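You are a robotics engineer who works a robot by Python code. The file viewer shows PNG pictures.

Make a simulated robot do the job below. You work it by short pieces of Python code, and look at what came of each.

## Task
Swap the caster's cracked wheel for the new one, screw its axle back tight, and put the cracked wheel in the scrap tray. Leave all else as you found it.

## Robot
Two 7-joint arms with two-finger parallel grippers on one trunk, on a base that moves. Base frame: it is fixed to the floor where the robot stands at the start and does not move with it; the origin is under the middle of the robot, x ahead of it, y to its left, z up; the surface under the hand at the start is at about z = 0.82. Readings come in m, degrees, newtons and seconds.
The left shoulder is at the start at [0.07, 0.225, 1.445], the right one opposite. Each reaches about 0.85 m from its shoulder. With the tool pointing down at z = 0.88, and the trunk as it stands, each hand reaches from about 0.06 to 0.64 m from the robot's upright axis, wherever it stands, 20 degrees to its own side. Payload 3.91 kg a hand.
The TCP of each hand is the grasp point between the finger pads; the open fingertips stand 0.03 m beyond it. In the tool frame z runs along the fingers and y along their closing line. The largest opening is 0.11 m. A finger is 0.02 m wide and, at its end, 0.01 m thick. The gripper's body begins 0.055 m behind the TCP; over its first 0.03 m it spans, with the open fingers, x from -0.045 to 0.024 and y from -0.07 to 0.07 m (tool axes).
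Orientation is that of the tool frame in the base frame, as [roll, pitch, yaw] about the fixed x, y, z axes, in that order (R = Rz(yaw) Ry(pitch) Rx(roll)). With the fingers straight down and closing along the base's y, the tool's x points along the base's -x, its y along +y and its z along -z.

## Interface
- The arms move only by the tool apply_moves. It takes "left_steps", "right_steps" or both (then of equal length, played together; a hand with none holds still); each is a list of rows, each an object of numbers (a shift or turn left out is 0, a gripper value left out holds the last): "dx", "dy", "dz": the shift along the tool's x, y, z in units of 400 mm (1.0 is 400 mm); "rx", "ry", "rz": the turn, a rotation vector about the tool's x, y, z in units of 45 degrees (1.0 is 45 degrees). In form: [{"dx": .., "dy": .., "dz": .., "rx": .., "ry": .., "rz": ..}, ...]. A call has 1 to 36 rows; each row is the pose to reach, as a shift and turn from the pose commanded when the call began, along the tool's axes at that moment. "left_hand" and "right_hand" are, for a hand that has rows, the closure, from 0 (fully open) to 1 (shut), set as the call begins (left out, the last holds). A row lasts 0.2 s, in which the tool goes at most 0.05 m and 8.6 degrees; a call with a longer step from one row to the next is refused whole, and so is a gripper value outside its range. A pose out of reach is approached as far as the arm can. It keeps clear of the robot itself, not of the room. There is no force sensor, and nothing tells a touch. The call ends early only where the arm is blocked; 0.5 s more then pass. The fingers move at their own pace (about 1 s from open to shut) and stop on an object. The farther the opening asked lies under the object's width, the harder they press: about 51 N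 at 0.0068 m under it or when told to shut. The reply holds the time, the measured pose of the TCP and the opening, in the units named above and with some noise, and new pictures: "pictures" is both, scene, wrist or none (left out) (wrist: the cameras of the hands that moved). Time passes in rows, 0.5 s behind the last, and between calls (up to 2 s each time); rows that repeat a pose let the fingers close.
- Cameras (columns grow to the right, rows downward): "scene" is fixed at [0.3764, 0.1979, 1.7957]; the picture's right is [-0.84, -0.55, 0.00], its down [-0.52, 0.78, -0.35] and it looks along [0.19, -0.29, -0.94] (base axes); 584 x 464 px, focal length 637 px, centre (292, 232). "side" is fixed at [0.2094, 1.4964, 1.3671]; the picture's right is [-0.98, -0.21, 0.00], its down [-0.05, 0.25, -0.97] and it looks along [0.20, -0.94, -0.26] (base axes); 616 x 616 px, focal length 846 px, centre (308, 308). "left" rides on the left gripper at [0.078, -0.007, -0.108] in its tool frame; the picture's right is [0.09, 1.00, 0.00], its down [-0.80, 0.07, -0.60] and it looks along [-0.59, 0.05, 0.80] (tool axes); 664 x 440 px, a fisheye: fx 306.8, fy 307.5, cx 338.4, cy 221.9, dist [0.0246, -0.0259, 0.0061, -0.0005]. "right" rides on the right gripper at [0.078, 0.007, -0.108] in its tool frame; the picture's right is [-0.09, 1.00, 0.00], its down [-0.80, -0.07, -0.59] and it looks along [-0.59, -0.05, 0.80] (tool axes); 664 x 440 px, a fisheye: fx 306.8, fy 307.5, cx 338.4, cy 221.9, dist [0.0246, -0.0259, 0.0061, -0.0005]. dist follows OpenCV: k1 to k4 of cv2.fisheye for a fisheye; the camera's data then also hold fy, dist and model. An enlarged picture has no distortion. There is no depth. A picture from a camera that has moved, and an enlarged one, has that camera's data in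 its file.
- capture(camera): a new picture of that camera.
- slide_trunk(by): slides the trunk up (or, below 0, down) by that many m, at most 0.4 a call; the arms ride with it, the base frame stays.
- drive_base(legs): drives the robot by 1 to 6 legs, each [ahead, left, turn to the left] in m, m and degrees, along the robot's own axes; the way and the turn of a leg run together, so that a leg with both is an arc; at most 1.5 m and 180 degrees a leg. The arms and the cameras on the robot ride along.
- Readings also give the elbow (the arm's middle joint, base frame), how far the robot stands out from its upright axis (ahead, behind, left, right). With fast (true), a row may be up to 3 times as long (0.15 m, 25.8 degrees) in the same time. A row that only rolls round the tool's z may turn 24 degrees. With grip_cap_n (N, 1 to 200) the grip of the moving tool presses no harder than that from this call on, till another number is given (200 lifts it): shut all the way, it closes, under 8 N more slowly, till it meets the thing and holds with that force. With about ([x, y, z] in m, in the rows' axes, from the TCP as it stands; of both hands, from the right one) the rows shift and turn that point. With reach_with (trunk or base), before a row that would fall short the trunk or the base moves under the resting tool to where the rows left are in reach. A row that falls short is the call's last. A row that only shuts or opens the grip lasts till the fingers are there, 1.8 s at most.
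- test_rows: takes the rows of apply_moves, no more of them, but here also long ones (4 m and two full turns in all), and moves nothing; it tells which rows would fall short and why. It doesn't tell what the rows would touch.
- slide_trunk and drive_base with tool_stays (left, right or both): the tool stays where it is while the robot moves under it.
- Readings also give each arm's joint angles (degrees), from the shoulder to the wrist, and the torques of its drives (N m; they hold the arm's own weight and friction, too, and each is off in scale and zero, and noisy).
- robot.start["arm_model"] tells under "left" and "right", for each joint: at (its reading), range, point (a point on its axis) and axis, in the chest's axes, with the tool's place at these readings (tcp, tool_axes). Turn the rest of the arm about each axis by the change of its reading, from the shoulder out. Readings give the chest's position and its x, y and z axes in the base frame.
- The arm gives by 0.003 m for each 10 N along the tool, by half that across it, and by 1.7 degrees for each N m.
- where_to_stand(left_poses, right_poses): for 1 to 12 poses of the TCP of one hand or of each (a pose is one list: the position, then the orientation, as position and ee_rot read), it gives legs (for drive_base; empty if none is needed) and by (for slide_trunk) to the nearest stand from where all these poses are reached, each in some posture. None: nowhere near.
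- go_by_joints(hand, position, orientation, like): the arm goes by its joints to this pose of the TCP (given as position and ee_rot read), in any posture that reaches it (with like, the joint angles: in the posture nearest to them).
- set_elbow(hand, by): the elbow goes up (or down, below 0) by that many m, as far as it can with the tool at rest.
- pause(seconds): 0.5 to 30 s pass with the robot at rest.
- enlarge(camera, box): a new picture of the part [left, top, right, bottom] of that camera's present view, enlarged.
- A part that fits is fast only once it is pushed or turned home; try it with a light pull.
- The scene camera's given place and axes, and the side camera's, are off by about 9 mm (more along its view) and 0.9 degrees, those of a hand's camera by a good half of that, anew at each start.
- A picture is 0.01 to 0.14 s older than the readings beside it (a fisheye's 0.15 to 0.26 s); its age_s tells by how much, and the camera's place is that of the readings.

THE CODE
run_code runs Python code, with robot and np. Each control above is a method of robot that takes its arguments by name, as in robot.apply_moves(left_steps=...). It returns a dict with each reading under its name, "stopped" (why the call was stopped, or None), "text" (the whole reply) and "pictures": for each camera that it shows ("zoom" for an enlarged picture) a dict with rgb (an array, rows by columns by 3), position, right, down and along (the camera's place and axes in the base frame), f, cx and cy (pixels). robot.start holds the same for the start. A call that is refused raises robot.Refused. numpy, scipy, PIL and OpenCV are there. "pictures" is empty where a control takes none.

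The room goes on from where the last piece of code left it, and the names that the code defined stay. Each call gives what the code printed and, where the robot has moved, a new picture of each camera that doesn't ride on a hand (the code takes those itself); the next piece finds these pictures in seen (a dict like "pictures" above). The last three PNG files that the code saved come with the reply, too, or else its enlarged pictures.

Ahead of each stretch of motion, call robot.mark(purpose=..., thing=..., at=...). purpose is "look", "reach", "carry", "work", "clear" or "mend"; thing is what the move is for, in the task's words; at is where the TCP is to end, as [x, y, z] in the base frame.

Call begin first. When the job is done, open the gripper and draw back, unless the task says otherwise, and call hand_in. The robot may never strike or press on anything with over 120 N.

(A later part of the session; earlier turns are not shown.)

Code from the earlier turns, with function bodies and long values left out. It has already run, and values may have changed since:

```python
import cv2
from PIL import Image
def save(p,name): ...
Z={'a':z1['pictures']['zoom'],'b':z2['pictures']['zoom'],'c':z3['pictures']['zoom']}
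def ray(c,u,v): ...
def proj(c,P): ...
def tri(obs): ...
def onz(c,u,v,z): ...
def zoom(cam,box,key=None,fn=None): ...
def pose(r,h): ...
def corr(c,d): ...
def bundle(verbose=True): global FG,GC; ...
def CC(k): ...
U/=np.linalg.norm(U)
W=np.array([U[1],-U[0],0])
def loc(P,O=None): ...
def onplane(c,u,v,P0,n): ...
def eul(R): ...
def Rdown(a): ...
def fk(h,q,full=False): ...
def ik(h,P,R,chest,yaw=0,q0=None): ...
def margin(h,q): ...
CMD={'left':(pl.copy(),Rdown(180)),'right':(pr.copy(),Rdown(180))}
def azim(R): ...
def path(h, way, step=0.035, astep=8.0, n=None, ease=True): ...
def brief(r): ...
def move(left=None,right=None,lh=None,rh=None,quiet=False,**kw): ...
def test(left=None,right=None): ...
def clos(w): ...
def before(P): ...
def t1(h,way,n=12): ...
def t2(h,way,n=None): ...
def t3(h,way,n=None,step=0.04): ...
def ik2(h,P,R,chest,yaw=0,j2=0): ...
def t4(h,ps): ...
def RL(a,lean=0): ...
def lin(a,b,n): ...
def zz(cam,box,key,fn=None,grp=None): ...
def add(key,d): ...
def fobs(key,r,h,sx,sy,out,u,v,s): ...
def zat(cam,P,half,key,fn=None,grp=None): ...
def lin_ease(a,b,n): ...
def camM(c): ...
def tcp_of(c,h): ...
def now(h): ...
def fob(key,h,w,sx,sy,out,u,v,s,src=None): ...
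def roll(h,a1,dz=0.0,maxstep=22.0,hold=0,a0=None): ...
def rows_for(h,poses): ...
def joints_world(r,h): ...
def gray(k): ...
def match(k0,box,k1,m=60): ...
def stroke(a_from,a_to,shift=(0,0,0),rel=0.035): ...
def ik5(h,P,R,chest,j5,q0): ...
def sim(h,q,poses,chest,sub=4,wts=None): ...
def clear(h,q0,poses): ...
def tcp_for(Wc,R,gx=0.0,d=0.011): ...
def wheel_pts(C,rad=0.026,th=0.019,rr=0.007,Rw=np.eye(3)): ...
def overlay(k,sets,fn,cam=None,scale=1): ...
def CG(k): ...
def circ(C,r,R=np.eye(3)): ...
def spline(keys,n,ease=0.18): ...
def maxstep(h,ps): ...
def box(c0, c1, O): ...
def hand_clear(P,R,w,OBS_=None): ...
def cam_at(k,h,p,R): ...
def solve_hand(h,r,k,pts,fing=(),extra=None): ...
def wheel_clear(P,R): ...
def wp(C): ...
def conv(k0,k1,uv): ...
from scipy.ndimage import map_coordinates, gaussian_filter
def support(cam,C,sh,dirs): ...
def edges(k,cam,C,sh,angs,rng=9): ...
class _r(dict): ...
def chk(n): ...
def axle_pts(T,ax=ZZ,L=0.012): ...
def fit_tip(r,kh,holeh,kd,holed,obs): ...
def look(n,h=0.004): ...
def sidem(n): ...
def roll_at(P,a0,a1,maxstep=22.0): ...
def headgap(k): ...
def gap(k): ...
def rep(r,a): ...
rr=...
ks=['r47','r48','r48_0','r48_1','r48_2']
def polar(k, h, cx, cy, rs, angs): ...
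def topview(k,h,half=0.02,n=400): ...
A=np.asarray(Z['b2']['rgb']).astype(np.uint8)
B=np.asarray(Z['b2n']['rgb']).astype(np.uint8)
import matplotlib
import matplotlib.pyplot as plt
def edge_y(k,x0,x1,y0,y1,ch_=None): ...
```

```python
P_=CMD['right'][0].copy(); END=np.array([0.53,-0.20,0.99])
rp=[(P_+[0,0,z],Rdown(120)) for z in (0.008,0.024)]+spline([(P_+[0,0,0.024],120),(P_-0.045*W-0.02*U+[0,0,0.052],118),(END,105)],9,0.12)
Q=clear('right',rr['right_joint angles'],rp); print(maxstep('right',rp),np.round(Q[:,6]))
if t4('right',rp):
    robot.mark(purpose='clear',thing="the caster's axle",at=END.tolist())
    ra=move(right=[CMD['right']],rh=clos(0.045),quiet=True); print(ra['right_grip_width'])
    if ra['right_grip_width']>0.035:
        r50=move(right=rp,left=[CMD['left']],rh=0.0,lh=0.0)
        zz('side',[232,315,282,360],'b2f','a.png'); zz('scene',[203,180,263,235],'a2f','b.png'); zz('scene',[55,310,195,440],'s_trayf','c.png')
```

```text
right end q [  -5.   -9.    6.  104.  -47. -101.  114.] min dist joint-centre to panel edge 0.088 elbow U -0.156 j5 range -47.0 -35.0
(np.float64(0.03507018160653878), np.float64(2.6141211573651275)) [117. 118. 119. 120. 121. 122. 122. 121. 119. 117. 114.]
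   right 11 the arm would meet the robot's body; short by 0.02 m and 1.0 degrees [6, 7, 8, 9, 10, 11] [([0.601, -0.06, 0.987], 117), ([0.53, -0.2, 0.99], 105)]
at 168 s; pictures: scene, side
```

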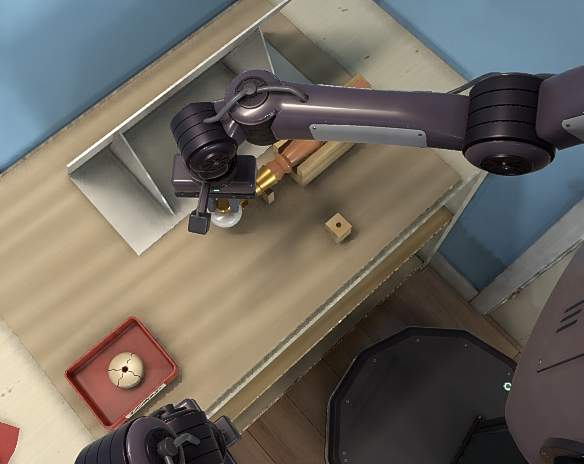

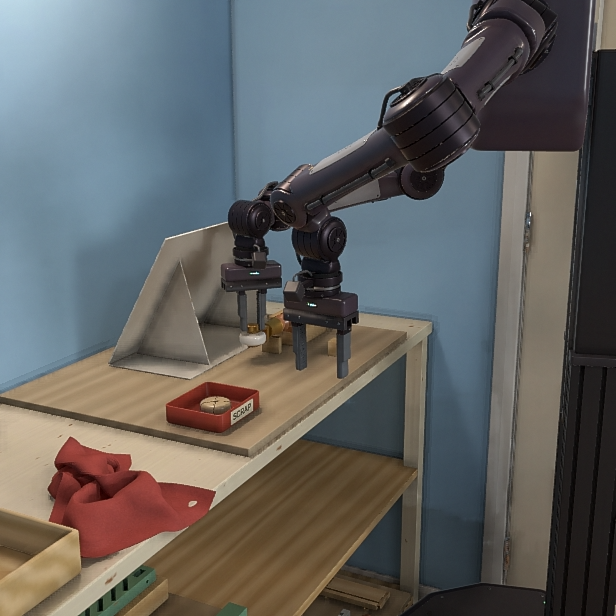

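```python
good=None
for END,mid,az in [(np.array([0.55,-0.25,1.0]),-0.012*W-0.05*U,110),(np.array([0.57,-0.24,1.0]),-0.008*W-0.05*U,100),(np.array([0.59,-0.22,1.0]),-0.005*W-0.04*U,95)]:
    rp=[(P_+[0,0,z],Rdown(120)) for z in (0.008,0.024)]+spline([(P_+[0,0,0.024],120),(P_+mid+[0,0,0.058],116),(END,az)],10,0.12)
    Q=clear('right',rr['right_joint angles'],rp)
    if t4('right',rp): good=rp; break
if good:
    robot.mark(purpose='clear',thing="the caster's axle",at=END.tolist())
    ra=move(right=[CMD['right']],rh=clos(0.045),quiet=True); print(ra['right_grip_width'])
    if ra['right_grip_width']>0.035:
        r50=move(right=rp,left=[CMD['left']],rh=0.0,lh=0.0)
        zz('side',[232,315,282,360],'b2f','a.png'); zz('scene',[203,180,263,235],'a2f','b.png'); zz('scene',[55,310,195,440],'s_trayf','c.png')
```

```text
right end q [   0.  -11.   17.  102.  -52. -104.  103.] min dist joint-centre to panel edge 0.088 elbow U -0.141 j5 range -52.0 -35.0
   right every row is in reach
0.0452
left err mm [-2.6 -0.2  1.4] deg [-0.0252  0.2221  0.0124]
right err mm [-0.7 -1.5  0.6] deg [0.0252 0.2222 0.2002]
left [0.4674 0.2498 0.9564] [-179.8, 2.1, 69.9] w 0.1102 q [35.0, 63.6, -69.4, 106.7, -65.3, -27.3, 12.0] tq [9.75, 6.63, 5.8, 3.09, 0.0, 0.06, -0.08]
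right [ 0.5493 -0.2515  1.0006] [-179.8, -0.1, 110.2] w 0.11 q [-0.9, -10.6, 16.3, 103.1, -47.4, -103.5, 99.7] tq [10.46, 0.17, -3.06, 8.13, 0.0, -0.17, -0.06]
t 172.1 stopped None chest [0.1304, -0.0271, 1.4447] base [0.1252, -0.0304, 0.2]
at 172 s; pictures: scene, side, a.png, b.png, c.png
```

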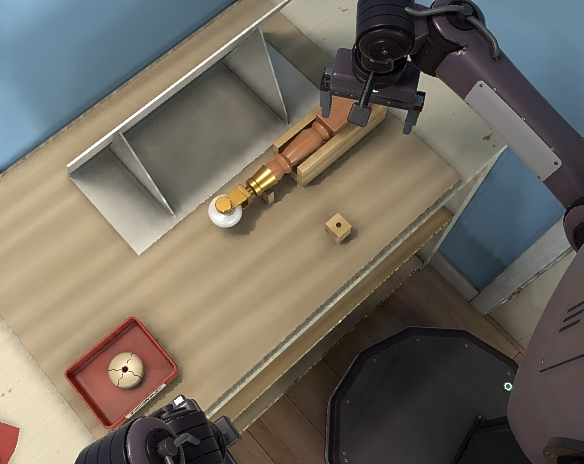

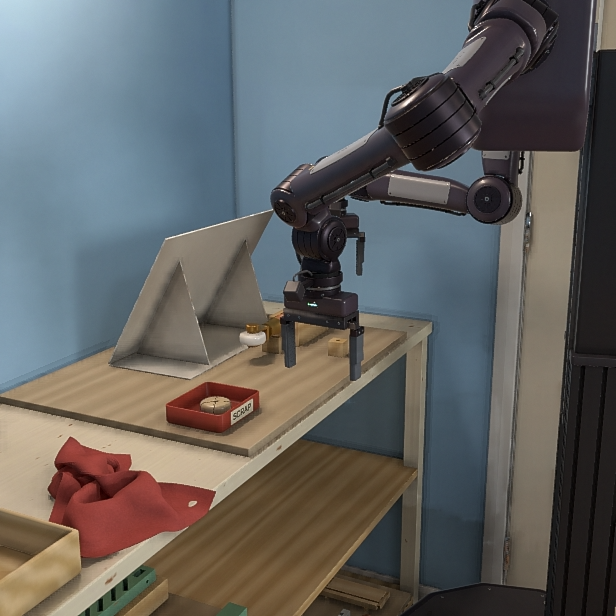

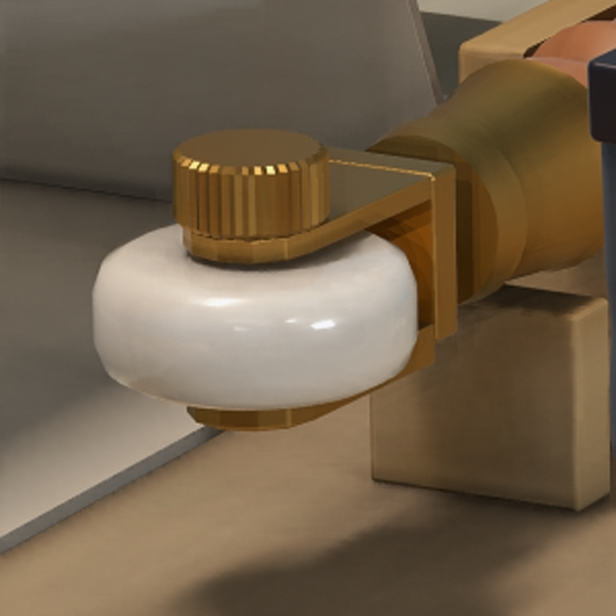

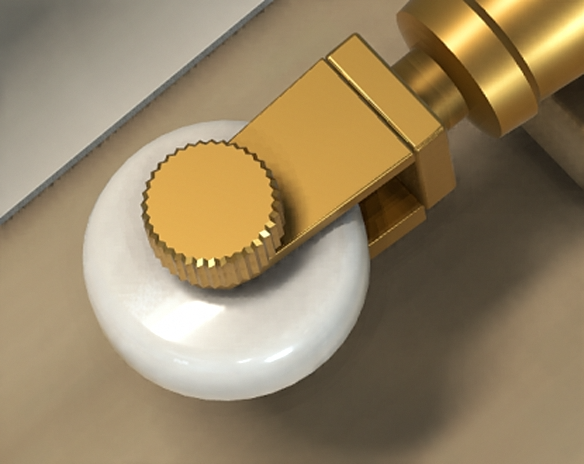

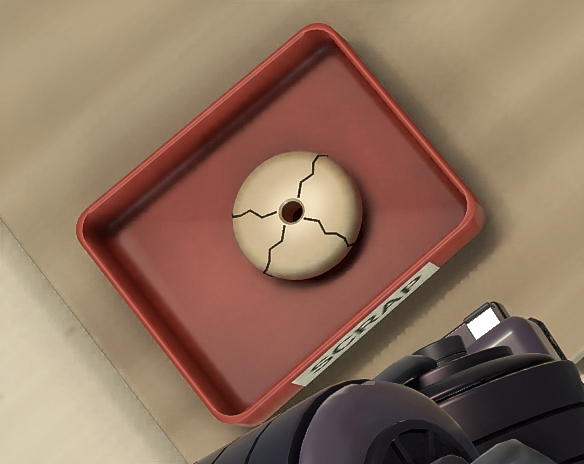

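```python
h=match('b2',(172,122,338,225),'b2f',15); l=match('b2',(186,412,330,440),'b2f',15); b=match('b2',(380,150,470,225),'b2f',15)
print('head',h,'low',l,'bridge',b,'head lower than at start by mm',(h[1]-l[1])/6.0)
for k,dx in (('b2',0),('b2f',-4)):
    print(k,edge_y(k,250+dx,280+dx,424,442,'hue')-edge_y(k,240+dx,275+dx,120,140,'hue'))
Z['Sf']=robot.capture(camera='scene')['pictures']['scene']; Z['Df']=robot.capture(camera='side')['pictures']['side']
for nm,bx in (('block',(318,208,358,248)),('panel',(60,120,200,260)),('cradle',(270,130,330,190))): print(nm,match('S',bx,'Sf',8))
print('tray',match('s_tray',(70,20,420,140),'s_trayf',10),'cloth',match('D',(40,430,220,560),'Df',8))
```

```text
head [-0.2784 -1.146   0.905 ] low [-2.6681 -0.1466  0.9511] bridge [-3.5484 -1.0645  0.9769] head lower than at start by mm -0.16656431555747986
b2 302.0511516862259
b2f 301.91612156473036
block [-0.0182 -0.      0.9671]
panel [ 0.0034 -0.01    0.995 ]
cradle [-0.058  -0.0748  0.9888]
tray [-0.1808 -0.122   0.9934] cloth [0.0001 0.0009 0.9996]
at 172 s; pictures: none, as the robot has not moved
```

Request:
hand_in()

```text
Handed in.
```

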